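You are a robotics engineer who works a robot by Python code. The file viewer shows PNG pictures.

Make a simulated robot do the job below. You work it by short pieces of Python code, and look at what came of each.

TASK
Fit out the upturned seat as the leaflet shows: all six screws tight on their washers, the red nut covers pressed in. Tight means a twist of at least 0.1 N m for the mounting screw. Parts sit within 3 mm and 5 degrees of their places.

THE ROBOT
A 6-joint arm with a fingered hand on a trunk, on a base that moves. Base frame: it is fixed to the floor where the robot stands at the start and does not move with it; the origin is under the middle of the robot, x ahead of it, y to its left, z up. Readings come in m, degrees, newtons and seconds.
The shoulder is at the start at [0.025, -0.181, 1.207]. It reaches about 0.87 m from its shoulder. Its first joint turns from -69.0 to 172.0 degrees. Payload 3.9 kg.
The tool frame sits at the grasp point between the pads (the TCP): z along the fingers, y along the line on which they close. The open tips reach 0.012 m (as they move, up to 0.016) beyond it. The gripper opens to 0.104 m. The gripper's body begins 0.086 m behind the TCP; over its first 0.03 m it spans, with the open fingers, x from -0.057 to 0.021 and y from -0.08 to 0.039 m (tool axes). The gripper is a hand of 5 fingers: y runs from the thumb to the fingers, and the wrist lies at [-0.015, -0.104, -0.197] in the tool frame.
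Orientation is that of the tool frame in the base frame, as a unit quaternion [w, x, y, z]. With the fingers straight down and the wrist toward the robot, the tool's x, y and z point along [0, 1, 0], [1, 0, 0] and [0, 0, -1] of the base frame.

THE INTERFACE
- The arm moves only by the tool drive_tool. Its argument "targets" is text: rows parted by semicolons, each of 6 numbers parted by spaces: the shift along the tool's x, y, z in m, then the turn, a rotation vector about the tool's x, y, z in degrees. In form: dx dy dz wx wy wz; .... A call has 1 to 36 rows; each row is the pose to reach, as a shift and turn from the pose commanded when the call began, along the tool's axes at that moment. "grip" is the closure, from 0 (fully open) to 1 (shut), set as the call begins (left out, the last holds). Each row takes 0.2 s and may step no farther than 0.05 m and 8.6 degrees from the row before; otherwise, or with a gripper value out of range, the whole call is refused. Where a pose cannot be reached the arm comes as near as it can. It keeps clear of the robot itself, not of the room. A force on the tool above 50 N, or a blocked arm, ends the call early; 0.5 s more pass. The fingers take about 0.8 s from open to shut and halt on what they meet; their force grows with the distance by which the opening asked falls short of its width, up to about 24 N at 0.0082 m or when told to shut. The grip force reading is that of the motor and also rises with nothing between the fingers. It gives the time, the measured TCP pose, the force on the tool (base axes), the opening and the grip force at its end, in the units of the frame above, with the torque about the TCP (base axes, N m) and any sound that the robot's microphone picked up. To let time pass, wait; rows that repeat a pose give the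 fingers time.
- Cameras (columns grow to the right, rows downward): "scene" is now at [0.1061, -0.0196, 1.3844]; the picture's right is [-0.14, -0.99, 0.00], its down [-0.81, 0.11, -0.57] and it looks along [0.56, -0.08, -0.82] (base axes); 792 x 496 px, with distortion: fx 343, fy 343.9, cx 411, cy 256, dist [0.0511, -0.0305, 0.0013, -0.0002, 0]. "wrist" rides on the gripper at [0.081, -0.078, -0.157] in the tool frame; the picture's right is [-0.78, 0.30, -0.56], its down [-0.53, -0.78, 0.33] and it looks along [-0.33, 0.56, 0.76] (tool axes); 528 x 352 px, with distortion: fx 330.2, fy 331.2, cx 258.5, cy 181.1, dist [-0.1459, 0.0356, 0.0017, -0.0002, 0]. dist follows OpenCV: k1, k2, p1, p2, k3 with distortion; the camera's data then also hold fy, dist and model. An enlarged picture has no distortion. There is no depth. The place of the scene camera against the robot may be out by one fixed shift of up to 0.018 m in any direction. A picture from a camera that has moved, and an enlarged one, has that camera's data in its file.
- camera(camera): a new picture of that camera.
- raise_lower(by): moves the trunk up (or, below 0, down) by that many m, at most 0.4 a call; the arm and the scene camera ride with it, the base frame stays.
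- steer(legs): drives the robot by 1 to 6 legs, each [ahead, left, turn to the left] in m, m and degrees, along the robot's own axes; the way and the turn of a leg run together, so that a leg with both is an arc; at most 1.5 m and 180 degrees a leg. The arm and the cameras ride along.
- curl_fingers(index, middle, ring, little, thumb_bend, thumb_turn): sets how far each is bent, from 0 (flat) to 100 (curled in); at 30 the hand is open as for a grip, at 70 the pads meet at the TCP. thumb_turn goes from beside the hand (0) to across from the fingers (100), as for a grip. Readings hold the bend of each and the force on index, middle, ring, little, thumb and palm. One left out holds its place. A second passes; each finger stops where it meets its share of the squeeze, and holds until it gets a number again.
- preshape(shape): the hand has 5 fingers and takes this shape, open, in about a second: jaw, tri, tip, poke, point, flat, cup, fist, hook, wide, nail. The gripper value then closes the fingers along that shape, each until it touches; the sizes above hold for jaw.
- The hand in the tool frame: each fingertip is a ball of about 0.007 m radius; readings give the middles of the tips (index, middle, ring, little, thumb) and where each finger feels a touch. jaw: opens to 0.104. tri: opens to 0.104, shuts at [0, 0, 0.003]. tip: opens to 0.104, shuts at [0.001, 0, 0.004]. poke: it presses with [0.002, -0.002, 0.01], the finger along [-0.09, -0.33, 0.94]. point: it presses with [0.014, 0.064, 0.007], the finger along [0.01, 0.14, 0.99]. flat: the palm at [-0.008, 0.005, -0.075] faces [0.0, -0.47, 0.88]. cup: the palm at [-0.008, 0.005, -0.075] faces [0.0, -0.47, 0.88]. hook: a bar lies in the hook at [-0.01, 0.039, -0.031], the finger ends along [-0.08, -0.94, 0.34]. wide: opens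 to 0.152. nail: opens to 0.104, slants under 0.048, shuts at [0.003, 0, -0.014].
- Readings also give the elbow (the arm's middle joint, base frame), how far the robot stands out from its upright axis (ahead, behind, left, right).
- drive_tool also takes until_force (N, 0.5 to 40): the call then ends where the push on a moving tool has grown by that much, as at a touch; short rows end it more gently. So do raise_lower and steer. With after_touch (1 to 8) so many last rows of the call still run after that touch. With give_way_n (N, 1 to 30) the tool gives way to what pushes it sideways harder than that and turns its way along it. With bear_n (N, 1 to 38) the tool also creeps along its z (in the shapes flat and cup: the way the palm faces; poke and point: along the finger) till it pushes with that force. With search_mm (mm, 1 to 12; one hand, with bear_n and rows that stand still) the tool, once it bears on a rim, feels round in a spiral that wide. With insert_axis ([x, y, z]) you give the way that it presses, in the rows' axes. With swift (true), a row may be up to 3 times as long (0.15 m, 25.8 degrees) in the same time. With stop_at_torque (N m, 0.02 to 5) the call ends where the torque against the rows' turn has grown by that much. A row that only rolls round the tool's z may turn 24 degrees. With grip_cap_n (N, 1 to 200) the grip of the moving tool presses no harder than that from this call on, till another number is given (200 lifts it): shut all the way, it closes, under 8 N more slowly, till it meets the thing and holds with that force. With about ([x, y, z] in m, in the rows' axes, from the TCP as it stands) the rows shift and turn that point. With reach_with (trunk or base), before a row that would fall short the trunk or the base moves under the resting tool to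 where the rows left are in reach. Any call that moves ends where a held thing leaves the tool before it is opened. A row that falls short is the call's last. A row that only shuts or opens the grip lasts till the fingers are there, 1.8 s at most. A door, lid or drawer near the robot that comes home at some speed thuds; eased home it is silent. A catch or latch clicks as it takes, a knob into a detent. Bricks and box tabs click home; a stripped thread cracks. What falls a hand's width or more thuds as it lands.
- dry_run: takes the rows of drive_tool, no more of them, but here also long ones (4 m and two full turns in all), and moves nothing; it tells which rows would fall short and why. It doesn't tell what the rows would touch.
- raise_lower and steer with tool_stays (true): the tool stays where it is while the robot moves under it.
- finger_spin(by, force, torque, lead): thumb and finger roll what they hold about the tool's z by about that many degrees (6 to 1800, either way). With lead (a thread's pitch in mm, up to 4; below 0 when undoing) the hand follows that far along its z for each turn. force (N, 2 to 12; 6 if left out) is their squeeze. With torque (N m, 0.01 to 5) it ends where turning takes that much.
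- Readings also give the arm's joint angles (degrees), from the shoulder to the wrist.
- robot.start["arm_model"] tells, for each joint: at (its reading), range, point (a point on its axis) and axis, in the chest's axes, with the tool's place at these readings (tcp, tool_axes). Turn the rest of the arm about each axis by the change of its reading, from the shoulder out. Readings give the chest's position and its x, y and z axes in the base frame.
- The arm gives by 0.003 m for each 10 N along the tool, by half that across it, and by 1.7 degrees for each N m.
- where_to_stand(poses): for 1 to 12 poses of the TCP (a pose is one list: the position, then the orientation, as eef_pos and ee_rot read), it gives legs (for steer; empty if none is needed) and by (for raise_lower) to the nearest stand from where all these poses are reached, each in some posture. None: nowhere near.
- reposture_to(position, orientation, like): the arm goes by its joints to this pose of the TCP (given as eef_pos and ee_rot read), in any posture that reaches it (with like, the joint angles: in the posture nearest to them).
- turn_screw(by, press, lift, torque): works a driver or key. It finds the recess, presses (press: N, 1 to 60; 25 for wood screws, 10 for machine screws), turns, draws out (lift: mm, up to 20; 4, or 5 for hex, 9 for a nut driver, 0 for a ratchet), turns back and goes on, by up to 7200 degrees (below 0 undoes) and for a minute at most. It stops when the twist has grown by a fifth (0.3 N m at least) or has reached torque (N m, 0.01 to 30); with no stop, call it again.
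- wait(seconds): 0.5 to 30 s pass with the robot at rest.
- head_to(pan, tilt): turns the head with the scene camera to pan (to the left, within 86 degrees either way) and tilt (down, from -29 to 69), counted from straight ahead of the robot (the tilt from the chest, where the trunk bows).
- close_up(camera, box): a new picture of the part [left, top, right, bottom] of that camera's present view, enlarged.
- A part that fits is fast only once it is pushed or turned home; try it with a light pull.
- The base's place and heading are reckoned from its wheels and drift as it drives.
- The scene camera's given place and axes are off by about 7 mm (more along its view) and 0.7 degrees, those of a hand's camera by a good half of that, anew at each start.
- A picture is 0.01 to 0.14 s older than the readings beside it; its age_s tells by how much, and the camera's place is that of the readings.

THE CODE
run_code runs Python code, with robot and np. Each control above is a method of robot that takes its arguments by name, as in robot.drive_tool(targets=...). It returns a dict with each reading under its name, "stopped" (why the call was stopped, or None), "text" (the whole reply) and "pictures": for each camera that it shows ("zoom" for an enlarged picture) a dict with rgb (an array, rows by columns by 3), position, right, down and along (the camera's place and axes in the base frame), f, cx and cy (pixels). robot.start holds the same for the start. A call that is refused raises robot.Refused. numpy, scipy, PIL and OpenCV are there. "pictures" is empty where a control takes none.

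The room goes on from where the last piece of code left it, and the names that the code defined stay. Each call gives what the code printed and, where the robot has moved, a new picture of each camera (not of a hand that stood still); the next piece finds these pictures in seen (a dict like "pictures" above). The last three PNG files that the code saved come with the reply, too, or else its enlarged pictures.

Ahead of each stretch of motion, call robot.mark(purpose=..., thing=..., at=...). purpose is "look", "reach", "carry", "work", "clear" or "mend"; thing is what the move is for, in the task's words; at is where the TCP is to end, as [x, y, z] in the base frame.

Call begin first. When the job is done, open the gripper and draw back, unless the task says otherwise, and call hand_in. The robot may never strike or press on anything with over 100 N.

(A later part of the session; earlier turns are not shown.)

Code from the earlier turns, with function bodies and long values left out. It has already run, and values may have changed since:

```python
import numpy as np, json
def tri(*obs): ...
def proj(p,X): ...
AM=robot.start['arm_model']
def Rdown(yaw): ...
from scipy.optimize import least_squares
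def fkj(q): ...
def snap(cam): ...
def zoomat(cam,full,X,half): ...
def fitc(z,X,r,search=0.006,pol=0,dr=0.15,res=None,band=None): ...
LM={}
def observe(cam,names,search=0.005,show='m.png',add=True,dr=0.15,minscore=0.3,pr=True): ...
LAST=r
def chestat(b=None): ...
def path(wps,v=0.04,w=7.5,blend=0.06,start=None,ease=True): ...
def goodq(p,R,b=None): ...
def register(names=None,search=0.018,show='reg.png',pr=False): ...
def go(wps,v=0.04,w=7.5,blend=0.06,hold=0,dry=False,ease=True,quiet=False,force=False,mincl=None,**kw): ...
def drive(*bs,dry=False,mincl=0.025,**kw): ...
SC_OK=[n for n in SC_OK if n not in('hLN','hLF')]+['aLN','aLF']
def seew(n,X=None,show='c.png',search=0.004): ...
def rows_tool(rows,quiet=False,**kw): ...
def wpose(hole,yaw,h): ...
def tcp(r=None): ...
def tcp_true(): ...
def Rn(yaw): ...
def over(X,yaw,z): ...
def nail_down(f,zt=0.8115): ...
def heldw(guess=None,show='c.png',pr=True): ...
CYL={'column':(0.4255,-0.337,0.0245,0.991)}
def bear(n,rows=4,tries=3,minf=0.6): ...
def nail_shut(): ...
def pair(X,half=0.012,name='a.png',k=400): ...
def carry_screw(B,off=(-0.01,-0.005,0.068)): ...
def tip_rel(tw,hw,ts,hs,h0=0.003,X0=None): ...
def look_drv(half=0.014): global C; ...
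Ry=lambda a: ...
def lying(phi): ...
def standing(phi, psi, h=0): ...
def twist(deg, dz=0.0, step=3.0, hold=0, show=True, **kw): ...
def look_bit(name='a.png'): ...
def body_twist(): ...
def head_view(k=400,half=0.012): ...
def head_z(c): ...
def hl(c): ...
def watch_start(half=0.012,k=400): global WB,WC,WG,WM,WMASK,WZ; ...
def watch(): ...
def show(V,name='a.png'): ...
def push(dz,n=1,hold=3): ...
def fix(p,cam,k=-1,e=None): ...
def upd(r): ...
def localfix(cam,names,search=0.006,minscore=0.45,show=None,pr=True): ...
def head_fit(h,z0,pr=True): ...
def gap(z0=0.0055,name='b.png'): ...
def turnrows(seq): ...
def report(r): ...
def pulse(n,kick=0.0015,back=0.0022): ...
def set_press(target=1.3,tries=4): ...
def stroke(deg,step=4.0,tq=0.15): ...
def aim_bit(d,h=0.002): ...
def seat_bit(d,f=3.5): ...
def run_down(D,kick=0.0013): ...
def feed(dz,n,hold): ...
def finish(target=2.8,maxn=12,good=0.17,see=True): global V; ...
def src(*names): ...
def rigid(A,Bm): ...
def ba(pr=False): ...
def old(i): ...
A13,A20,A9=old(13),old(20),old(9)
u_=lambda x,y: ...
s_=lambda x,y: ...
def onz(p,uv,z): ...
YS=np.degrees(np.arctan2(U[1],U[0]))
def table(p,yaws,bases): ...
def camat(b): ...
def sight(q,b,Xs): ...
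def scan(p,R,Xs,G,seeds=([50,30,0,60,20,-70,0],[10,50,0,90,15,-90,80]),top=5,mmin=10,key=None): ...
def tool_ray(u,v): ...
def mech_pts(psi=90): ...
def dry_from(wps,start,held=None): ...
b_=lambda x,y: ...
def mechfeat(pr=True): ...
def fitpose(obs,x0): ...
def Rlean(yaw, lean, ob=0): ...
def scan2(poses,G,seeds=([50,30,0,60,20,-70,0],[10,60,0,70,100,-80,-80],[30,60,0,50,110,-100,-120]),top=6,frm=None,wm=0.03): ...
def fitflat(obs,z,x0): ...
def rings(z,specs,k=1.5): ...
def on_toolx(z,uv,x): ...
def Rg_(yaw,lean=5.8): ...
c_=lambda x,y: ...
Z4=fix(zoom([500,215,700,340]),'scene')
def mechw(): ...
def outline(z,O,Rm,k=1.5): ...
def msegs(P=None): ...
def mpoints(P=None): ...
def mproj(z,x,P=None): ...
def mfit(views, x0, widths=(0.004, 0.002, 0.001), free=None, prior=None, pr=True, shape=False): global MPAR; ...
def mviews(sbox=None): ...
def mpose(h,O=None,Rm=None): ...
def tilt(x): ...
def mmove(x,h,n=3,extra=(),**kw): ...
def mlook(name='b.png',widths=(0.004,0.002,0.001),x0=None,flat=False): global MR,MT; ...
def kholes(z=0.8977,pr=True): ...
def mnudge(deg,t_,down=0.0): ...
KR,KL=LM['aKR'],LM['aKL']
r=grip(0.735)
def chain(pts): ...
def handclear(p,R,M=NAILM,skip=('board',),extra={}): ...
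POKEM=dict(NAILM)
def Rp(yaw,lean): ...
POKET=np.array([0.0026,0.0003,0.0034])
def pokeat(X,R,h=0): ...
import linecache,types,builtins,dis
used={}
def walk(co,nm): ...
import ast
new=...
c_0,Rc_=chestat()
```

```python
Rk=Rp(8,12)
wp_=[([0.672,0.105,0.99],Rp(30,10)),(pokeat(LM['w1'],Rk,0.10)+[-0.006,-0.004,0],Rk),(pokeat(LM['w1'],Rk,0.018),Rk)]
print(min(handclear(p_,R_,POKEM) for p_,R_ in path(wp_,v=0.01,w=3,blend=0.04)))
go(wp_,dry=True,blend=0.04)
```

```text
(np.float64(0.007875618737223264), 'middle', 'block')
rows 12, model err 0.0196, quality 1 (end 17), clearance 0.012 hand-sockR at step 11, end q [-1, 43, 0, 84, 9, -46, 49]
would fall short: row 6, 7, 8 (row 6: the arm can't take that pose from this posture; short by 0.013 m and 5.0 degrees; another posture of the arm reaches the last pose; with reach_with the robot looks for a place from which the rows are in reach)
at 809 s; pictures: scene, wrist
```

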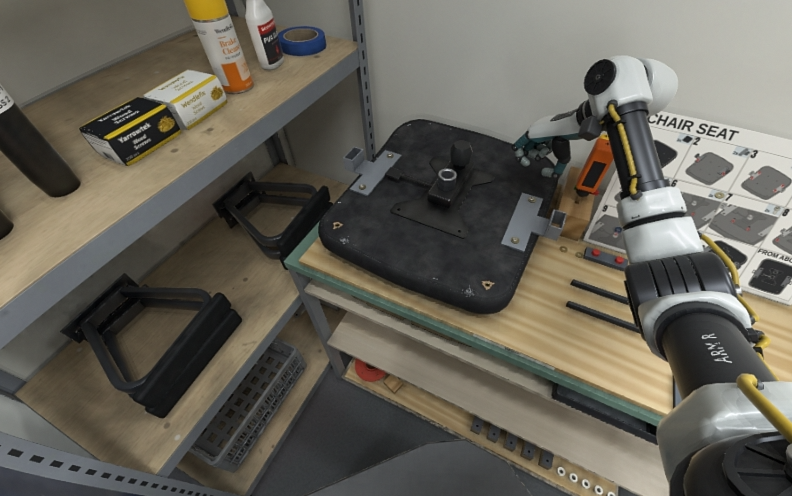

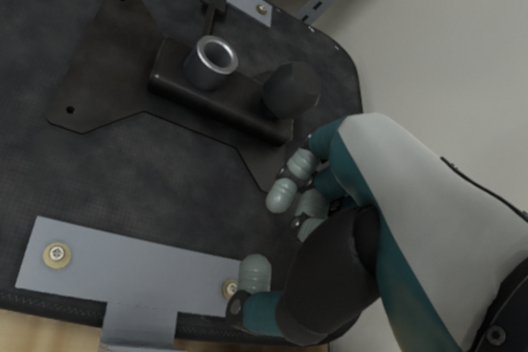

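```python
WT={'w1':np.array([0.665,0.091,0.8172]),'w2':np.array([0.664,0.063,0.8172])}
ps_=[(pokeat(LM['w1'],Rk,0.17),Rk),(pokeat(WT['w2'],Rk),Rk),(over(WT['w2'],15,0.8085),Rn(15)),(over(WT['w2'],15,0.97),Rn(15)),(KR+[0,0,-0.006],80),(KL+[0,0,-0.006],90),(KR+[0,0,0.08],70)]
GG=[(x_,y_,t_) for x_ in(-0.16,-0.12,-0.08,-0.04,0.0) for y_ in np.arange(0.05,0.36,0.05) for t_ in range(20,56,5)]
scan2(ps_,GG,top=6,wm=0.1,seeds=([50,30,0,60,20,-70,0],[20,40,0,70,20,-55,30],[40,20,0,65,40,-80,-45]))
```

```text
[-0.08  0.25 35.  ] m 17 cl 0.058 [[21, 48, 0, 87, 27, -63, 26], [10, 40, 0, 72, 21, -38, 25], [21, 39, 0, 61, 35, -48, 3], [20, 53, 0, 83, 42, -68, 15], [34, 22, 0, 77, 47, -86, -46], [57, 5, 0, 41, 35, -78, -60], [36, 24, 0, 90, 44, -93, -28]]
   [-0.08  0.3  30.  ] m 16 cl 0.058 [[27, 45, 0, 81, 29, -62, 17], [16, 39, 0, 66, 28, -38, 12], [29, 37, 0, 51, 38, -48, -10], [28, 49, 0, 76, 42, -69, 4], [36, 21, 0, 75, 48, -88, -51], [55, 4, 0, 45, 35, -82, -63], [37, 23, 0, 88, 46, -94, -33]]
   [-0.08  0.2  40.  ] m 14 cl 0.058 [[16, 51, 0, 90, 24, -63, 35], [5, 41, 0, 76, 14, -40, 37], [15, 41, 0, 67, 31, -49, 13], [12, 58, 0, 89, 42, -66, 26], [33, 23, 0, 78, 46, -84, -42], [61, 6, 0, 34, 34, -73, -59], [36, 24, 0, 90, 42, -91, -24]]
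   [-0.04  0.3  30.  ] m 14 cl 0.058 [[15, 52, 0, 94, 31, -61, 28], [5, 42, 0, 78, 24, -38, 23], [15, 41, 0, 69, 38, -50, 2], [14, 57, 0, 90, 47, -65, 16], [28, 22, 0, 88, 49, -89, -45], [45, 2, 0, 64, 34, -88, -56], [30, 24, 0, 100, 47, -96, -27]]
   [-0.04  0.15 40.  ] m 12 cl 0.058 [[15, 44, 0, 99, 16, -72, 38], [2, 35, 0, 85, 5, -46, 42], [10, 37, 0, 79, 22, -54, 23], [10, 54, 0, 99, 35, -72, 33], [32, 14, 0, 83, 37, -85, -38], [58, 0, 0, 40, 29, -73, -53], [35, 14, 0, 94, 32, -94, -22]]
   [-0.04  0.35 25.  ] m 14 cl 0.058 [[22, 47, 0, 88, 34, -62, 16], [12, 40, 0, 72, 33, -38, 9], [24, 38, 0, 59, 42, -50, -11], [24, 51, 0, 82, 47, -69, 3], [30, 22, 0, 86, 51, -92, -50], [44, 2, 0, 65, 35, -91, -60], [32, 24, 0, 98, 50, -98, -32]]
at 809 s; pictures: none, as the robot has not moved
```

```python
BW=(-0.08,0.22,37)
for K_,nm in((KR,'KR'),(KL,'KL')):
    print(nm,[(y_,round(goodq(K_+[0,0,-0.006],y_,BW)[1]),sight(goodq(K_+[0,0,-0.006],y_,BW)[0],BW,[K_])) for y_ in(60,75,90,100)])
drive(BW);register(show=None);ba(pr=True)
r=upd(robot.preshape(shape='poke'));print(r['fingertips'])
print(min(handclear(p_,R_,POKEM) for p_,R_ in path(wp_,v=0.01,w=3,blend=0.04)))
go(wp_,dry=True,blend=0.04)
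```

```text
KR [(60, 30, [11]), (75, 32, [35]), (90, 26, [40]), (100, 22, [37])]
Traceback (most recent call last):
  File "code313", line 3, in <module>
    print(nm,[(y_,round(goodq(K_+[0,0,-0.006],y_,BW)[1]),sight(goodq(K_+[0,0,-0.006],y_,BW)[0],BW,[K_])) for y_ in(60,75,90,100)])
                                                         ~~~~~^^^^^^^^^^^^^^^^^^^^^^^^^^^^^^^^^^^^^^^^^
  File "code255", line 8, in sight
    c,Rc=chestat(b);S,rad,nm=bodypts(np.array([q],float));W=S[0]@Rc.T+c;o,Rcam=camat(b);out=[]
                             ~~~~~~~^^^^^^^^^^^^^^^^^^^^^
  File "code86", line 6, in bodypts
    p,R,J,P=fkN(np.atleast_2d(q));S=[];rad=[];nm=[]
            ~~~^^^^^^^^^^^^^^^^^^
  File "code11", line 8, in fkN
    Ri=rodrN(AXn[i],np.radians(q[:,i]-q0[i]))
                               ~^^^^^
IndexError: index 1 is out of bounds for axis 1 with size 1
at 809 s; pictures: none, as the robot has not moved
```

```python
def sightat(p_,y_,b_s,X_):
    q_,m_=goodq(p_,y_,b_s);return None if q_ is None else (round(m_),sight(q_,b_s,[X_])[0])
for BW in((-0.08,0.22,37),(-0.08,0.25,36),(-0.07,0.27,35),(-0.08,0.25,39)):
    print(BW,[(y_,sightat(KL+[0,0,-0.006],y_,BW,KL)) for y_ in(60,75,85,95)],[round(goodq(*a_,BW)[1]) for a_ in ps_[:4]])
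```

```text
(-0.08, 0.22, 37) [(60, (12, -3)), (75, (15, 17)), (85, (16, 28)), (95, (-82, 44))] [18, 18, 20, 17]
(-0.08, 0.25, 36) [(60, (14, 0)), (75, (17, 20)), (85, (18, 30)), (95, (17, 32))] [17, 16, 19, 15]
(-0.07, 0.27, 35) [(60, (14, 0)), (75, (17, 19)), (85, (18, 32)), (95, (19, 38))] [15, 16, 19, 14]
(-0.08, 0.25, 39) [(60, (18, 3)), (75, (20, 20)), (85, (21, 35)), (95, (22, 39))] [11, 14, 17, 9]
at 809 s; pictures: none, as the robot has not moved
```

```python
BW=(-0.08,0.25,36)
drive(BW);register(show=None);ba(pr=True)
r=upd(robot.preshape(shape='poke'));print(r['fingertips'])
print(min(handclear(p_,R_,POKEM) for p_,R_ in path(wp_,v=0.01,w=3,blend=0.04)))
go(wp_,blend=0.04,mincl=0.005)
localfix('wrist',['w1','w2'],0.006,0.3,show='m.png')
def fingerat(i=0): p,R=tcp_true();return p+R@np.array(LAST['fingertips'][i])
print('tip-w1',(fingerat()-LM['w1'])*1000,LAST['fingertips'])
C=pair(LM['w1']+[0,-0.008,0.012],0.035,'a.png',700)
```

```text
sweep clearance 0.091 hand-driver at step 13, base max x -0.042, tcp x max 0.685 end [0.646 0.183 1.005] yaw 63 | base [-0.079   0.2533 36.3404]
t=811.0 p=[0.6464 0.1834 1.0029] yaw=62.92 tilt=[ 0.04 -0.12] F=[1.0, 0.3, -0.9] T=[0.02, 0.02, 0.02] w=0.0281 gf=0.0 ff=[0.0, 0.1, 0.1, 0.0, 0.0, 0.1] q=[40, 43, 0, 76, 59, -87, -33] cz=1.273 stop=None
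   > stops so far: 1
registered on 4/4: shift at base [-0.1 -0.9] mm, turn 0.14 deg, rms 0.07 mm; out: []
stand [-3.1  4.5 -9. ] max res 0.4
[[0.0008, 0.0063, 0.0049], [-0.0096, -0.0032, -0.0423], [-0.0249, -0.0071, -0.0499], [-0.038, -0.0085, -0.0565], [0.012, 0.0002, -0.0375]]
(np.float64(0.007875618737223264), 'middle', 'block')
t=815.5 p=[0.6878 0.0911 0.8443] yaw=8.34 tilt=[12.    1.86] F=[1.1, -0.5, -0.8] T=[0.02, -0.01, -0.01] w=0.0000 gf=0.0 ff=[0.0, 0.0, 0.0, 0.0, 0.0, 0.0] q=[16, 38, 0, 70, 18, -42, 24] cz=1.273 stop=None
   > joints allow a turn about the tool's z of: [90.0, -60.0]
   > stops so far: 1
localfix wrist ['w1'] e/sig [-1.2  0.6 -1.2 -0.6 -1.3 -0. ] max res 0.3
tip-w1 [-1.6982 -1.8316 24.7196] [[0.002, 0.0013, 0.0028], [-0.0087, -0.004, -0.0468], [-0.024, -0.0074, -0.056], [-0.037, -0.0075, -0.0621], [0.0062, -0.0031, -0.0409]]
at 815 s; pictures: scene, wrist, m.png, a.png
```

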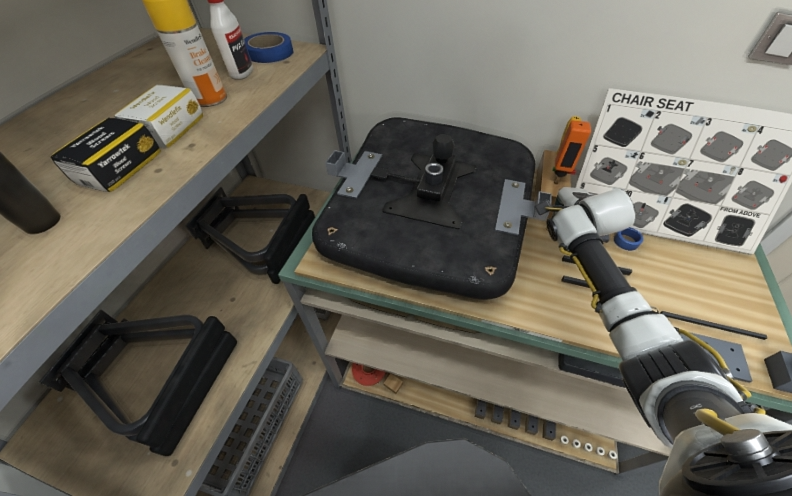

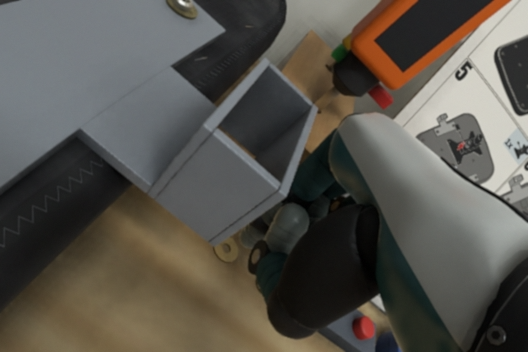

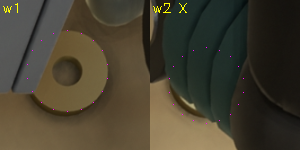

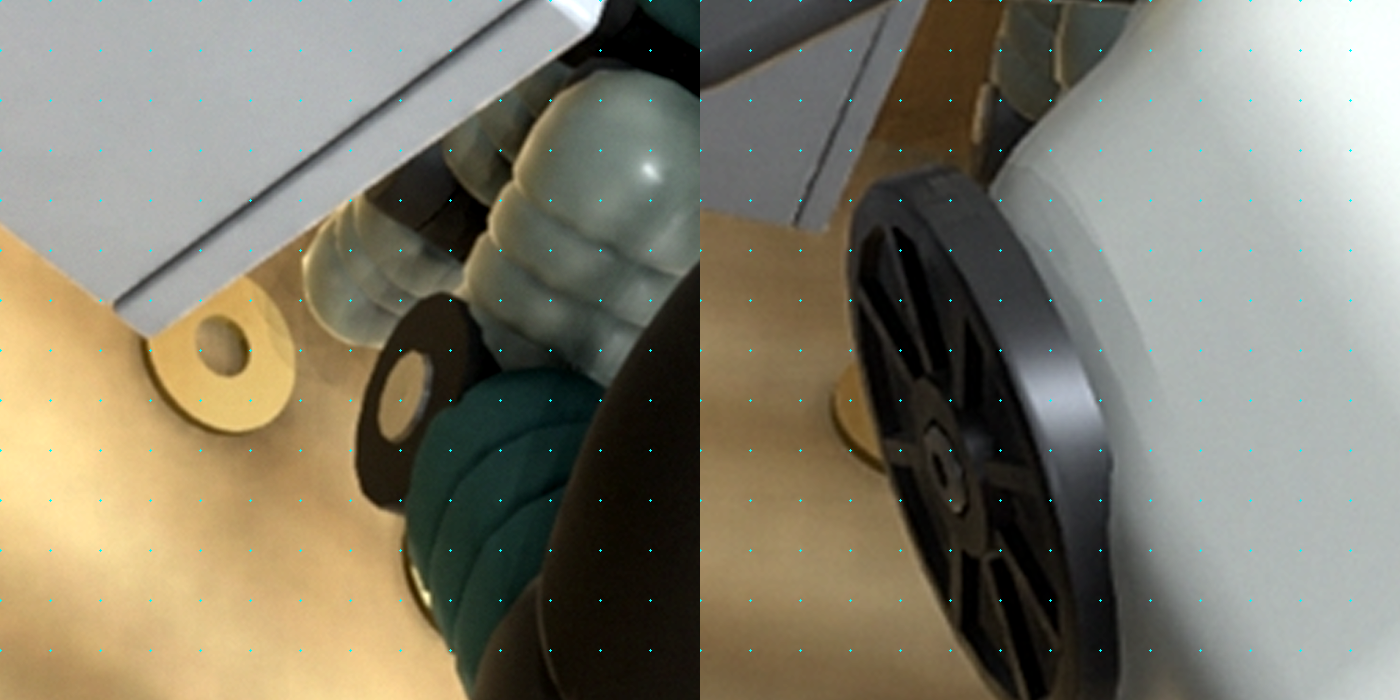

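```python
def slide(w_,goal,X0=None):
    X0=LM[w_] if X0 is None else X0;p,R=tcp();d_=X0+[0,0,0.0062]-fingerat()
    robot.mark(purpose='reach',thing='washer, to slide it out of the corner',at=(p+d_).tolist())
    rows=[R.T@np.r_[d_[:2]*a,d_[2]*b] for a,b in((0.7,0.3),(1,0.65),(1,0.88),(1,1.0))]+[R.T@(d_-[0,0,0.0007*k]) for k in range(1,6)]
    r=rows_tool(rows,until_force=1.5);print('tip-washer',((fingerat()-X0)*1000).round(1),r.get('touch'))
    p,R=tcp();v=np.r_[(goal-X0)[:2],0];robot.mark(purpose='work',thing='washer: slide it clear of the block',at=(p+v).tolist())
    r=rows_tool([R.T@v*f for f in(0.06,0.2,0.4,0.6,0.8,0.94,1)],bear_n=2);print(r.get('touch'))
slide('w1',WT['w1'])
C=pair(WT['w1']+[0,-0.008,0.006],0.035,'a.png',700)
```

```text
t=817.7 p=[0.6928 0.0927 0.8251] yaw=8.27 tilt=[12.01  1.89] F=[-0.2, 0.1, 0.7] T=[0.0, 0.0, 0.0] w=0.0000 gf=0.0 ff=[0.8, 0.1, 0.0, 0.0, 0.0, 0.1] q=[18, 36, 0, 66, 18, -39, 22] cz=1.273 stop=stopped in row 8: the force on the tool changed by as much as was asked; the commanded pose now lies on the row's line, as far along as the tool got
   > touch: [[0.0045, 0.0039, 0.0107], -, -, -, -]
   > joints allow a turn about the tool's z of: [90.0, -50.0]
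   > stops so far: 1
   > stopped in row 8: the force on the tool changed by as much as was asked; the commanded pose now lies on the row's line, as far along as the tool got
tip-washer [3.1 1.4 4.9] [[0.0045, 0.0039, 0.0107], None, None, None, None]
t=819.7 p=[0.6658 0.0891 0.8256] yaw=8.27 tilt=[12.15  1.91] F=[-0.4, 0.4, 1.8] T=[0.02, -0.03, 0.0] w=0.0000 gf=0.0 ff=[1.9, 0.0, 0.0, 0.1, 0.1, 0.1] q=[10, 38, 0, 74, 16, -40, 28] cz=1.273 stop=None
   > touch: [[0.0013, 0.0044, 0.0102], -, -, -, -]
   > joints allow a turn about the tool's z of: [100.0, -70.0]
   > stops so far: 1
[[0.0013, 0.0044, 0.0102], None, None, None, None]
at 820 s; pictures: scene, wrist, a.png
```

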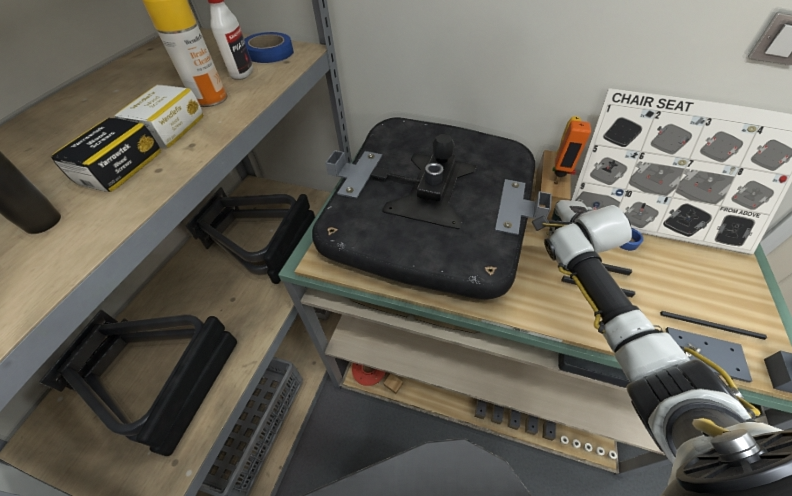

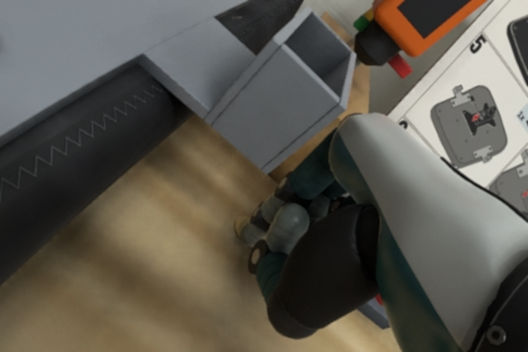

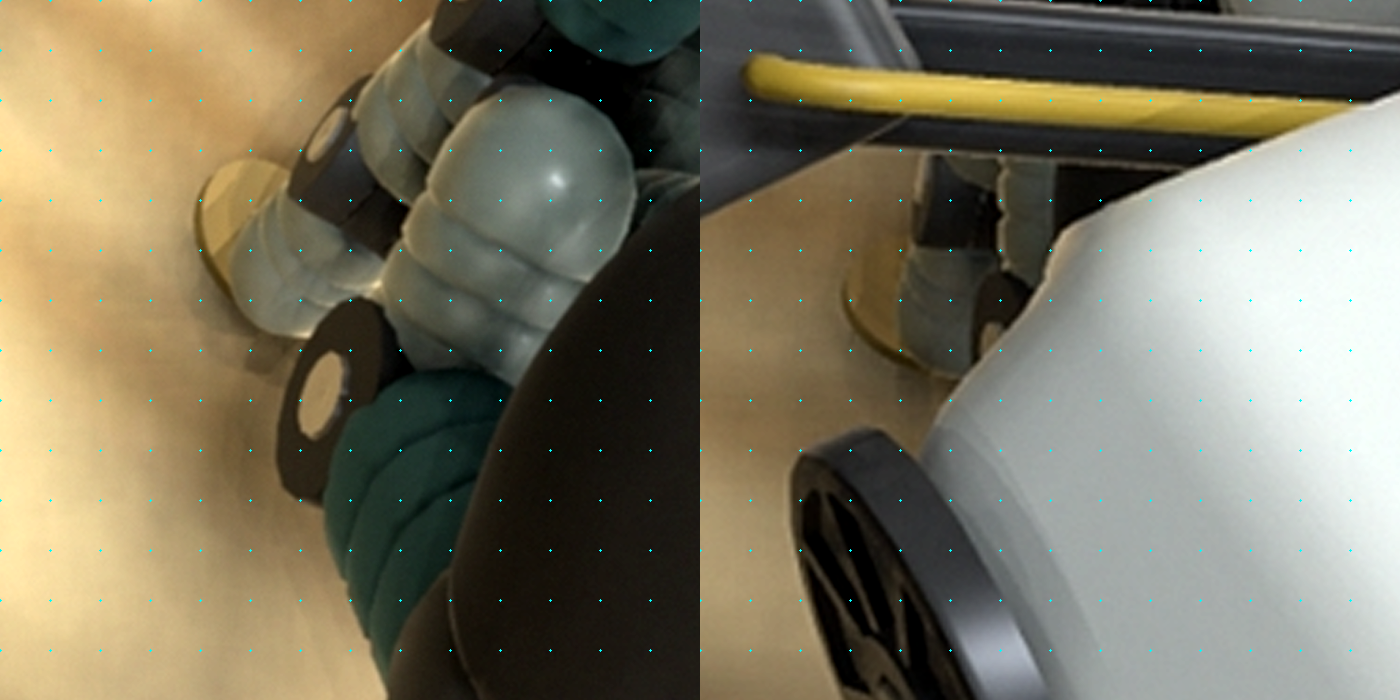

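```python
p,R=tcp();robot.mark(purpose='reach',thing='second washer, to slide it off the holder',at=pokeat(LM['w2'],Rk).tolist())
go([(p+[0.002,-0.003,0.017],Rk),(pokeat(LM['w2']+[0,0.001,0],Rk,0.016),Rk)],v=0.02,blend=0.012,mincl=0.005)
f1=seew('w1',WT['w1']+[0.003,0,0],show='b.png',search=0.007);f2=seew('w2',search=0.005)
print('tip-w2',(fingerat()-f2['C'])*1000)
```

```text
t=821.2 p=[0.6871 0.0543 0.8407] yaw=7.73 tilt=[11.47  1.68] F=[0.0, 0.1, 0.2] T=[0.02, -0.01, 0.0] w=0.0000 gf=0.0 ff=[0.0, 0.1, 0.1, 0.0, 0.0, 0.1] q=[13, 42, 0, 69, 24, -40, 23] cz=1.273 stop=None
   > joints allow a turn about the tool's z of: [90.0, -50.0]
   > stops so far: 1
washer [0.671  0.0931 0.8172] r 9.39 s 0.77 hole d [ 0.44 -0.08  0.  ] r 3.37 s 0.67 in tool [ 40.62 -15.23  20.89]
washer [0.6888 0.0584 0.8173] r 9.00 s 0.87 hole d [0.01 0.01 0.  ] r 3.35 s 0.97 in tool [ 3.83 -2.44 23.37]
tip-w2 [-0.9397 -0.5033 20.3868]
at 821 s; pictures: scene, wrist, b.png, c.png
```

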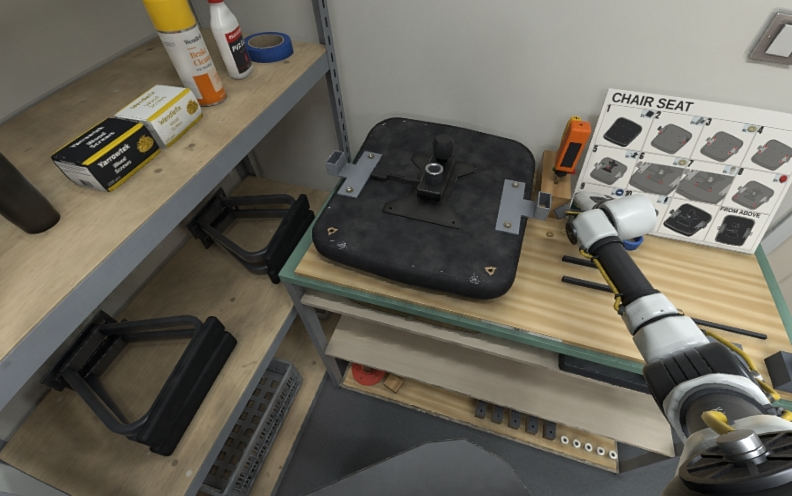

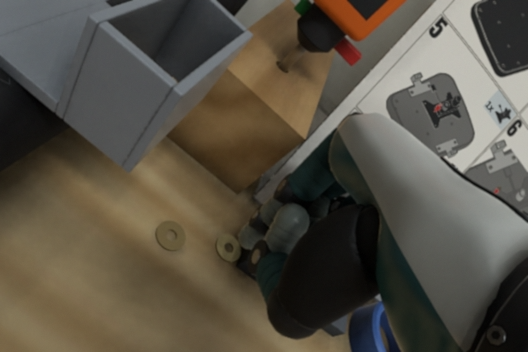

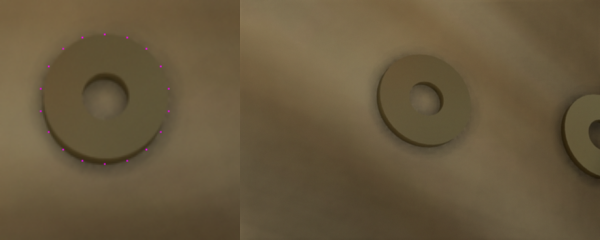

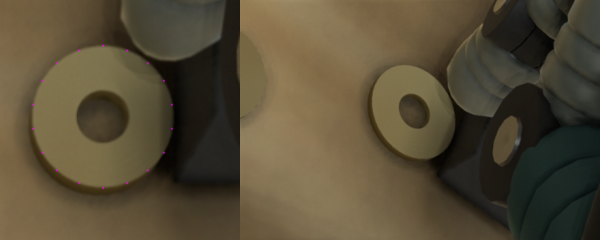

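```python
slide('w2',np.array([0.659,0.066,0.817]),X0=f2['C']+[0,0.0005,0])
p,R=tcp();robot.mark(purpose='reach',thing='washer for the mechanism, to pinch it up',at=[0.663,0.064,0.8085])
go([(p+[0.0,0.0,0.02],Rk),(np.r_[0.657,0.066,0.865],Rn(18))],v=0.02,blend=0.012,mincl=0.005)
localfix('scene',['cR','cL','aKL','aKR'],0.003,0.6,pr=False)
LM['w1']=np.array([0.671,0.091,0.8172]);LM['w2']=np.array([0.662,0.064,0.8172])
o=observe('scene',['w1','w2'],search=0.008,add=False,dr=0.03)
f1=seew('w1',show='b.png',search=0.007);f2=seew('w2',search=0.008)
```

```text
t=823.5 p=[0.6874 0.0558 0.8252] yaw=7.68 tilt=[11.49  1.66] F=[-0.3, 1.0, 1.4] T=[-0.02, -0.03, -0.02] w=0.0000 gf=0.0 ff=[0.6, 0.1, 0.0, 0.0, 0.1, 0.0] q=[15, 40, 0, 66, 23, -38, 21] cz=1.273 stop=stopped in row 9: the force on the tool changed by as much as was asked; the commanded pose now lies on the row's line, as far along as the tool got
   > touch: [[0.0058, 0.0042, 0.0112], -, -, -, -]
   > joints allow a turn about the tool's z of: [90.0, -50.0]
   > stops so far: 1
   > stopped in row 9: the force on the tool changed by as much as was asked; the commanded pose now lies on the row's line, as far along as the tool got
tip-washer [-1.4 -1.1  4.6] [[0.0058, 0.0042, 0.0112], None, None, None, None]
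t=825.3 p=[0.6578 0.0612 0.8248] yaw=7.63 tilt=[11.43  1.58] F=[0.1, 0.3, 0.6] T=[-0.01, 0.01, 0.02] w=0.0000 gf=0.1 ff=[0.0, 0.0, 0.0, 0.0, 0.0, 0.1] q=[6, 42, 0, 76, 19, -39, 30] cz=1.273 stop=None
   > joints allow a turn about the tool's z of: [110.0, -70.0]
   > stops so far: 1
None
t=826.6 p=[0.6576 0.0686 0.8673] yaw=18.21 tilt=[1.16 0.43] F=[0.7, -1.0, -0.3] T=[0.01, -0.05, -0.01] w=0.0000 gf=0.1 ff=[0.0, 0.0, 0.0, 0.0, 0.0, 0.0] q=[14, 47, 0, 77, 40, -56, 10] cz=1.273 stop=None
   > joints allow a turn about the tool's z of: [100.0, -50.0]
   > stops so far: 1
w1 [0.6711 0.091  0.8172] d(mm)=[0.12 0.04] r=9.01 s=0.82
w2 [0.6665 0.0609 0.8172] d(mm)=[ 4.54 -3.11] r=9.01 s=0.94
washer [0.6718 0.0943 0.8172] r 9.00 s 0.71 hole d [0.02 0.01 0.  ] r 3.38 s 0.94 in tool [19.94 20.48 50.52]
washer [0.6674 0.0641 0.8172] r 9.03 s 0.93 hole d [0.   0.01 0.  ] r 3.37 s 0.97 in tool [-7.4   6.82 50.2 ]
at 827 s; pictures: scene, wrist, m.png, b.png, c.png
```

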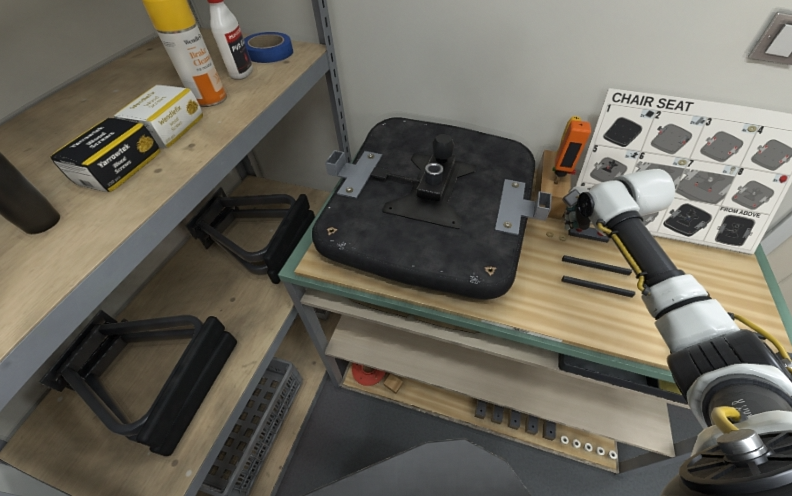

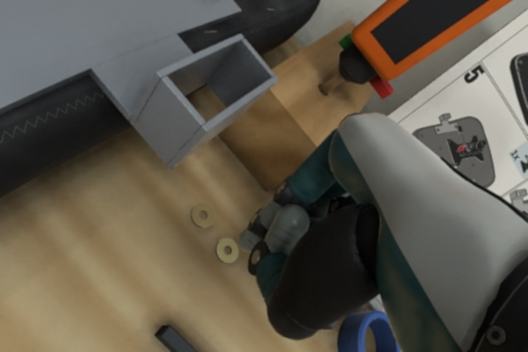

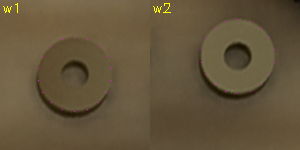

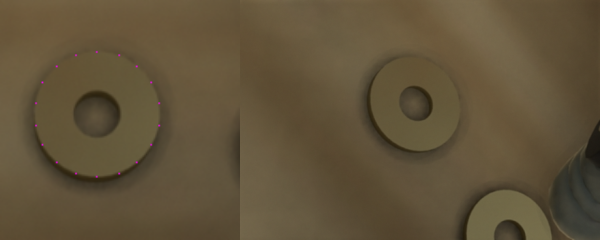

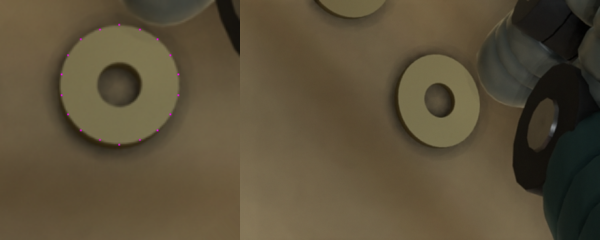

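```python
for n in o: LM[n]=o[n]['C']
X_,e_=tri((Z4,b_(595,133)),(A13,u_(495,671)));print('r2 top',X_,e_,'r1',onz(Z4,b_(425,108),X_[2]))
LM['r2']=X_;LM['r1']=onz(Z4,b_(425,108),X_[2])
CYL.update(r1=(*LM['r1'][:2],0.0075,X_[2]),r2=(*LM['r2'][:2],0.0075,X_[2]))
for w_ in('w1','w2'):
    print(w_,[(y_,round(handclear(over(LM[w_],y_,0.8085),Rn(y_))[0]*1000,1),handclear(over(LM[w_],y_,0.8085),Rn(y_))[1:]) for y_ in(10,15,20,25,30,40,50)])
```

```text
r2 top [ 0.695  -0.023   0.8348] [0.0006452962893361491, 0.0006452962893359098] r1 [0.696  0.0277 0.8348]
w1 [(10, np.float64(4.3), ('index', 'block')), (15, np.float64(5.3), ('index', 'block')), (20, np.float64(6.7), ('index', 'block')), (25, np.float64(4.7), ('palm', 'sockR')), (30, np.float64(2.6), ('palm', 'sockR')), (40, np.float64(-1.3), ('palm', 'sockR')), (50, np.float64(-4.4), ('palm', 'sockR'))]
w2 [(10, np.float64(5.0), ('middle', 'holder')), (15, np.float64(5.6), ('middle', 'holder')), (20, np.float64(6.1), ('middle', 'holder')), (25, np.float64(6.4), ('middle', 'holder')), (30, np.float64(6.8), ('middle', 'holder')), (40, np.float64(7.5), ('middle', 'holder')), (50, np.float64(7.9), ('middle', 'holder'))]
at 827 s; pictures: none, as the robot has not moved
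```

```python
W='w2';YW=25;HOLE='aKL'
robot.mark(purpose='reach',thing='washer for the mechanism, left hole',at=over(LM[W],YW,0.8085).tolist())
r=upd(robot.preshape(shape='nail'))
go([(over(LM[W],YW,0.826)+[-0.001,0.002,0],Rn(YW))],grip=0.735,v=0.012,hold=2,mincl=0.005)
localfix('wrist',['w1','w2'],0.006,0.5)
f=seew(W);print(LAST['fingertips'],LAST['grip_width'])
```

```text
t=829.7 p=[0.6675 0.0601 0.8234] yaw=25.20 tilt=[1.03 0.32] F=[-0.5, -0.5, 0.2] T=[0.01, -0.03, -0.01] w=0.0268 gf=0.0 ff=[0.0, 0.0, 0.1, 0.0, 0.0, 0.0] q=[20, 44, 0, 63, 47, -51, -9] cz=1.273 stop=None
   > mean force: [-0.09, -0.02, -0.1]
   > joints allow a turn about the tool's z of: [100.0, -30.0]
   > stops so far: 1
localfix wrist ['w1', 'w2'] e/sig [-1.4 -0.7 -2.2  0.2 -2.2  0.6] max res 1.2
washer [0.6667 0.061  0.8172] r 9.01 s 0.66 hole d [ 0.04 -0.    0.  ] r 3.36 s 0.83 in tool [3.39 0.41 6.86]
[[0.0016, 0.0216, -0.014], [-0.0089, -0.004, -0.0481], [-0.0244, -0.0067, -0.0545], [-0.0362, -0.008, -0.0624], [0.0016, -0.0224, -0.0151]] 0.0268
at 830 s; pictures: scene, wrist, c.png
```

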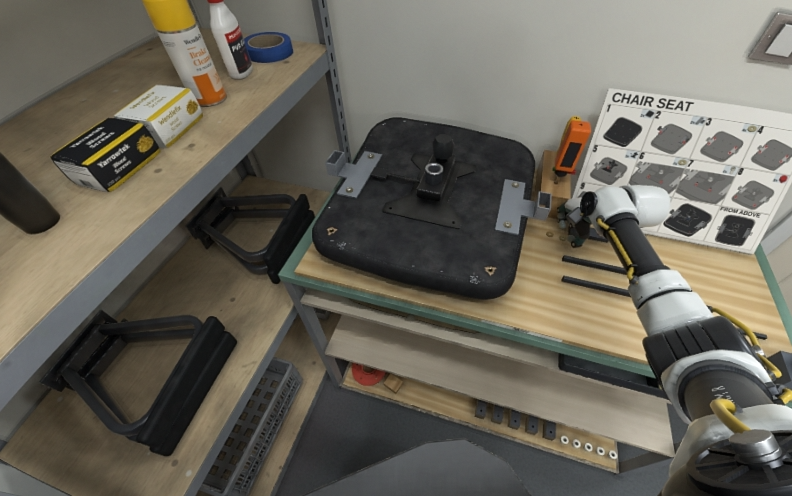

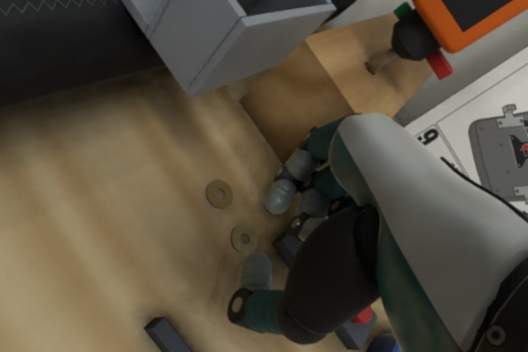

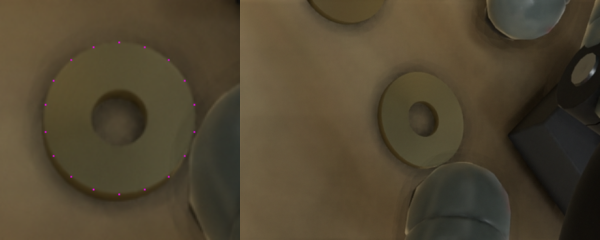

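```python
nail_down(f);r=bear(3);print(r.get('touch'));f=seew(W)
```

```text
t=832.1 p=[0.6677 0.0615 0.8079] yaw=25.14 tilt=[0.93 0.4 ] F=[-0.3, 0.7, 1.5] T=[-0.02, 0.06, -0.03] w=0.0273 gf=0.1 ff=[0.6, 0.0, 0.0, 0.0, 2.0, 0.0] q=[22, 42, 0, 59, 46, -49, -12] cz=1.273 stop=None
   > mean force: [-0.17, 0.08, 0.61]
   > touch: [[0.0062, 0.0163, -0.0059], -, -, -, [0.0013, -0.0234, -0.0069]]
   > joints allow a turn about the tool's z of: [90.0, -20.0]
   > stops so far: 1
t=833.2 p=[0.6678 0.0616 0.8075] yaw=25.13 tilt=[0.99 0.41] F=[-0.9, -1.3, 4.0] T=[0.0, 0.05, -0.02] w=0.0276 gf=0.0 ff=[1.3, 0.0, 0.0, 0.1, 2.8, 0.0] q=[22, 42, 0, 59, 46, -49, -12] cz=1.273 stop=None
   > mean force: [0.3, -0.26, 2.84]
   > touch: [[0.0064, 0.0164, -0.0068], -, -, -, [-0.0006, -0.0233, -0.0069]]
   > joints allow a turn about the tool's z of: [90.0, -20.0]
   > stops so far: 1
[[0.0064, 0.0164, -0.0068], None, None, None, [-0.0006, -0.0233, -0.0069]]
washer [0.6658 0.0633 0.8172] r 9.02 s 0.77 hole d [0.02 0.03 0.  ] r 3.36 s 0.97 in tool [ 2.38 -0.91 -9.67]
at 833 s; pictures: scene, wrist, c.png
```

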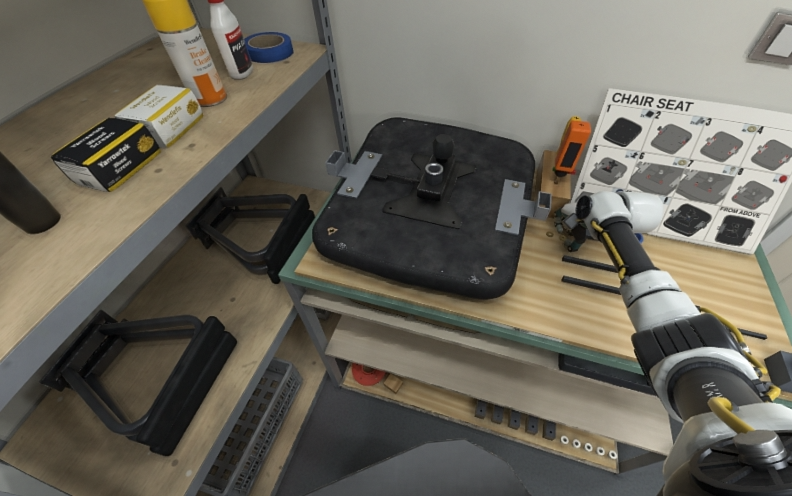

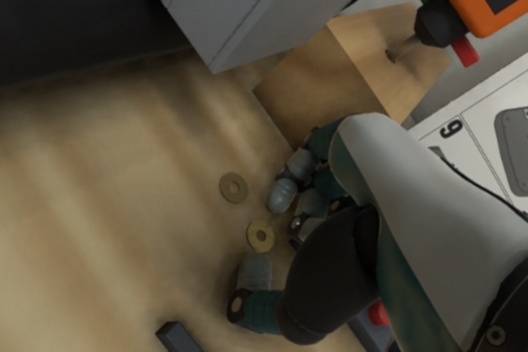

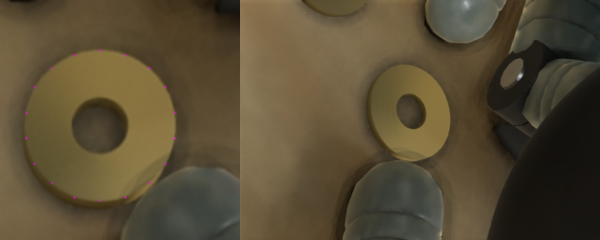

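```python
ok=nail_shut();print(ok);HW=heldw()[1]
YH=88
wp_=[(np.r_[0.645,0.065,0.965],Rn(30)),(np.r_[0.59,0.24,0.975],Rdown(60)),(wpose(HOLE,YH,0.06)+[-0.01,-0.03,0],Rdown(YH)),(wpose(HOLE,YH,0.016),Rdown(YH))]
print(min(handclear(p_,R_) for p_,R_ in path(wp_,v=0.01,w=3,blend=0.05)));go(wp_,blend=0.05,dry=True)
```

```text
t=834.7 p=[0.6676 0.0615 0.8076] yaw=25.14 tilt=[0.99 0.43] F=[0.1, -0.3, 3.6] T=[0.05, 0.0, -0.01] w=0.0117 gf=4.5 ff=[8.2, 0.0, 0.0, 0.1, 6.5, 0.0] q=[22, 42, 0, 59, 46, -49, -12] cz=1.273 stop=None
   > mean force: [0.2, -0.33, 3.36]
   > touch: [[0.0029, 0.0077, -0.0063], -, -, -, [0.0027, -0.0101, -0.0083]]
   > joints allow a turn about the tool's z of: [90.0, -20.0]
   > stops so far: 1
t=836.0 p=[0.6682 0.0613 0.8322] yaw=25.17 tilt=[1.   0.33] F=[-0.9, -0.1, -0.5] T=[0.0, 0.02, 0.01] w=0.0114 gf=2.7 ff=[3.6, 0.1, 0.0, 0.0, 3.5, 0.0] q=[20, 45, 0, 65, 47, -52, -8] cz=1.273 stop=None
   > touch: [[0.0026, 0.0078, -0.0069], -, -, -, [0.0029, -0.0099, -0.0077]]
   > joints allow a turn about the tool's z of: [100.0, -30.0]
   > stops so far: 1
True
held washer rim [ 2.15 -0.68 -8.27] r 9.00 s 0.31 hole [ 2.19 -0.64 -8.27] r 3.40 s 0.58
(np.float64(0.014134757001041673), 'index', 'block')
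rows 16, model err 0.0001, quality 14 (end 18), clearance 0.030 hand-sockR at step 0, end q [55, 6, 0, 47, 34, -80, -56]
every row is in reach
at 836 s; pictures: scene, wrist, c.png
```

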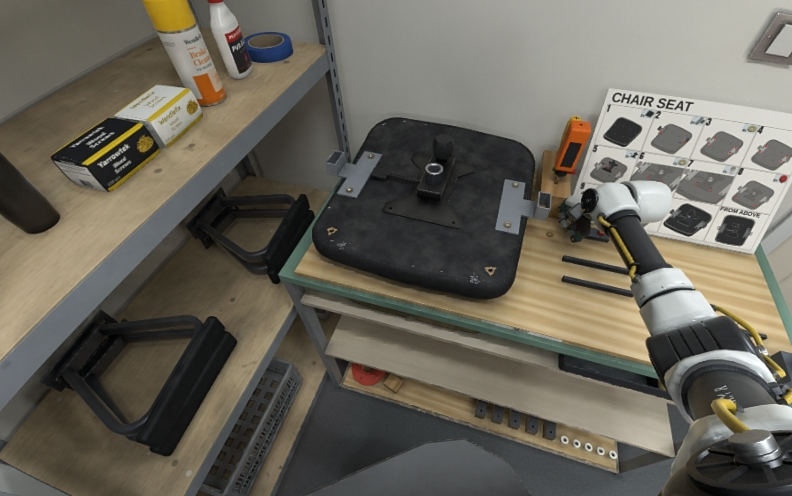

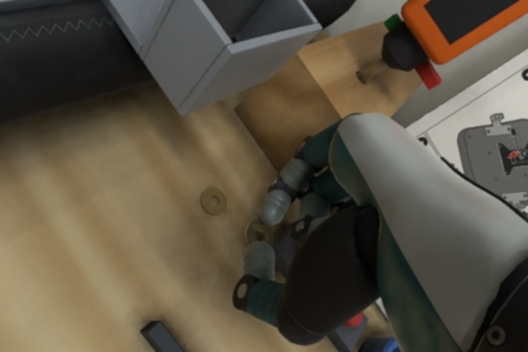

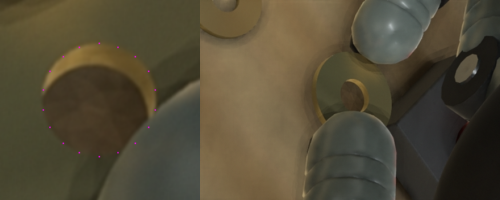

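```python
robot.mark(purpose='carry',thing='washer onto the mechanism, left hole',at=wpose(HOLE,YH,0).tolist())
go(wp_,blend=0.05,mincl=0.005)
localfix('scene',['cR','cL','aKR'],0.003,0.6);localfix('wrist',[HOLE,'vLN','cL'],0.007,0.5,show='m.png')
HW=heldw(HW)[1];p,R=tcp_true();print('washer-hole',(p+R@HW-LM[HOLE])*1000)
C=pair(LM[HOLE]+[0,0,0.009],0.022,'a.png',600)
```

```text
t=839.7 p=[0.5718 0.4725 0.908 ] yaw=87.97 tilt=[ 0.05 -0.17] F=[-0.3, -0.9, 0.0] T=[0.01, -0.03, 0.01] w=0.0111 gf=3.3 ff=[3.8, 0.0, 0.0, 0.0, 3.7, 0.1] q=[55, 6, 0, 49, 34, -81, -55] cz=1.272 stop=None
   > touch: [[0.0027, 0.007, -0.0067], -, -, -, [0.0034, -0.011, -0.0068]]
   > joints allow a turn about the tool's z of: [130.0, -10.0]
   > stops so far: 1
localfix: nothing seen
localfix wrist ['aKL', 'cL'] e/sig [-0.1  0.3 -0.2 -0.1 -0.7  0.4] max res 0.4
held washer rim [ 2.16 -1.06 -8.3 ] r 9.12 s 0.48 hole [ 2.18 -1.04 -8.3 ] r 3.40 s 0.83
washer-hole [-0.1697 -0.4092 18.9567]
at 840 s; pictures: scene, wrist, m.png, c.png, a.png
```

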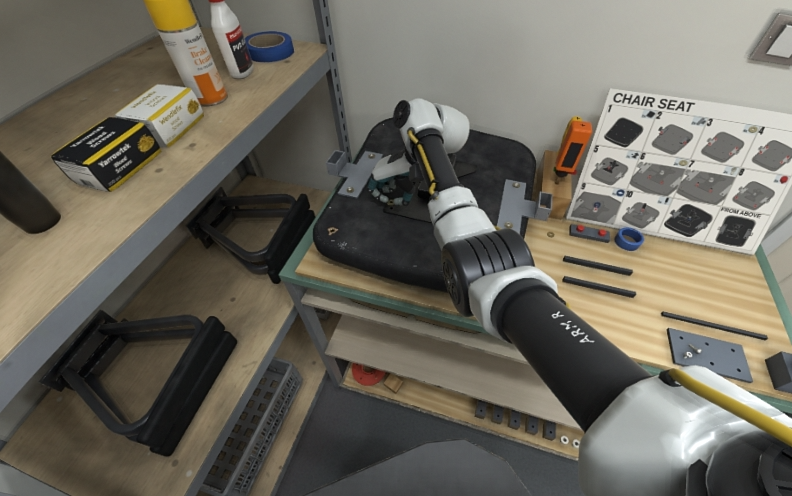

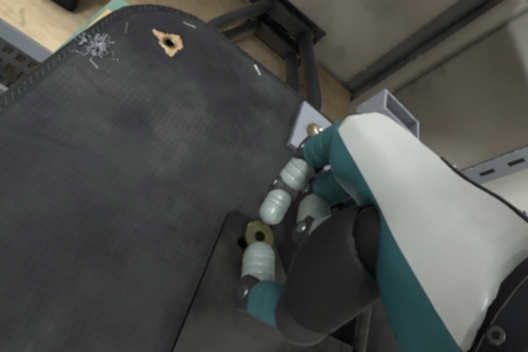

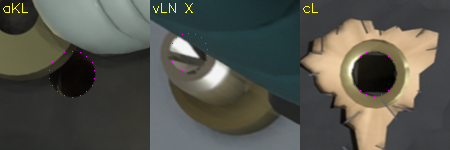

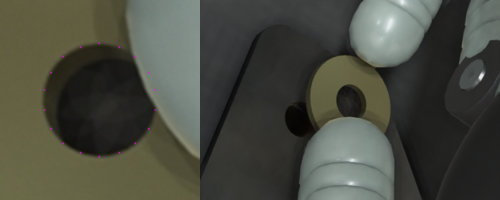

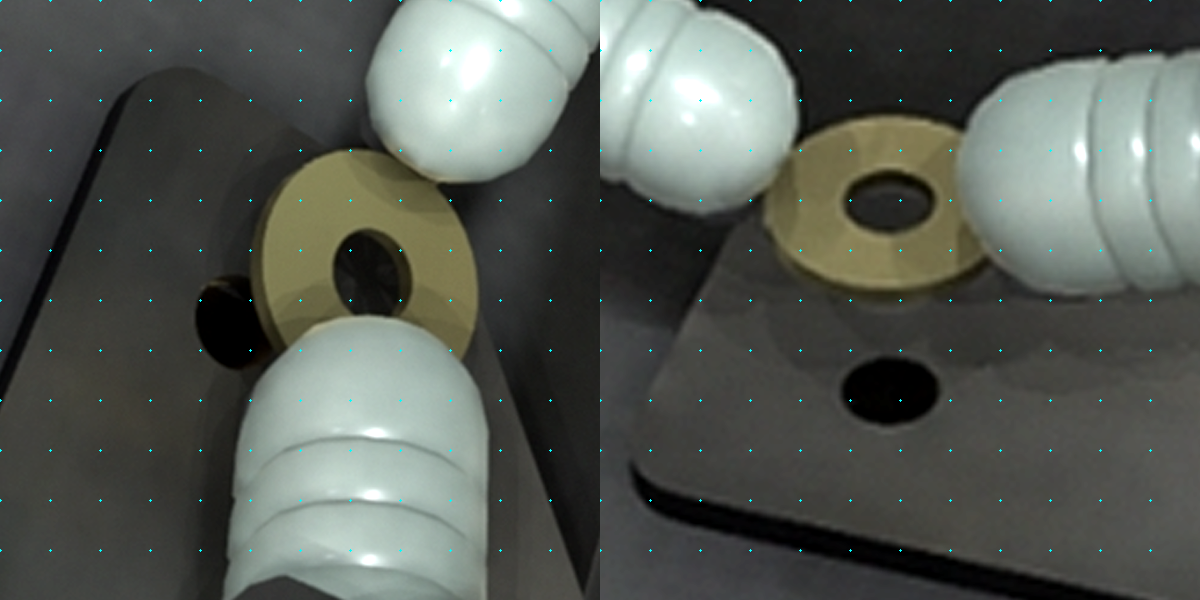

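```python
def wrel(h0):
    # washer's hole against the plate's hole, from both cameras
    X=LM[HOLE];ob=[]
    for cam in('wrist','scene'):
        z=zoomat(cam,snap(cam),X+[0,0,h0/2],0.018);a=fitc(z,X,0.0036,0.003,1,0.03);b=fitc(z,a['C']+[0,0,h0],0.00335,0.003,1,0.03);ob.append((z,a['C'],b['C']));print(cam,((a['C']-X)*1000).round(2),'%.2f %.2f'%(a['score'],b['score']))
    s=least_squares(lambda d:np.concatenate([(proj(z,a+d/1000)[0]-proj(z,b)[0])/z['f']*np.linalg.norm(a-z['position'])*1000 for z,a,b in ob]),[0,0,h0*1000]);print('washer-hole',s.x.round(2),s.fun.round(2));return s.x/1000
def sfix(): return localfix('scene',[n for n in('cR','cL','aKL','aKR','w1','s4') if n in SC_OK and n!=HOLE],0.003,0.45,pr=False)
SC_OK.append('w1')
print(sfix());d=wrel(0.019)
XS_=observe('scene',[HOLE],search=0.003,add=False,dr=0.03,show=None)[HOLE]['C']
```

```text
[-0.0002 -0.0003 -0.0012  0.0002 -0.0002 -0.0003]
wrist [-0.09  0.09  0.  ] 0.58 0.72
scene [ 0.08 -0.11  0.  ] 0.87 0.76
washer-hole [-0.33 -0.71 19.31] [-0.03  0.03 -0.04 -0.04]
aKL [0.5695 0.4715 0.8974] d(mm)=[-0.02 -0.05] r=3.61 s=0.97
at 840 s; pictures: 4300_zoom.png, 4302_zoom.png, 4304_zoom.png
```

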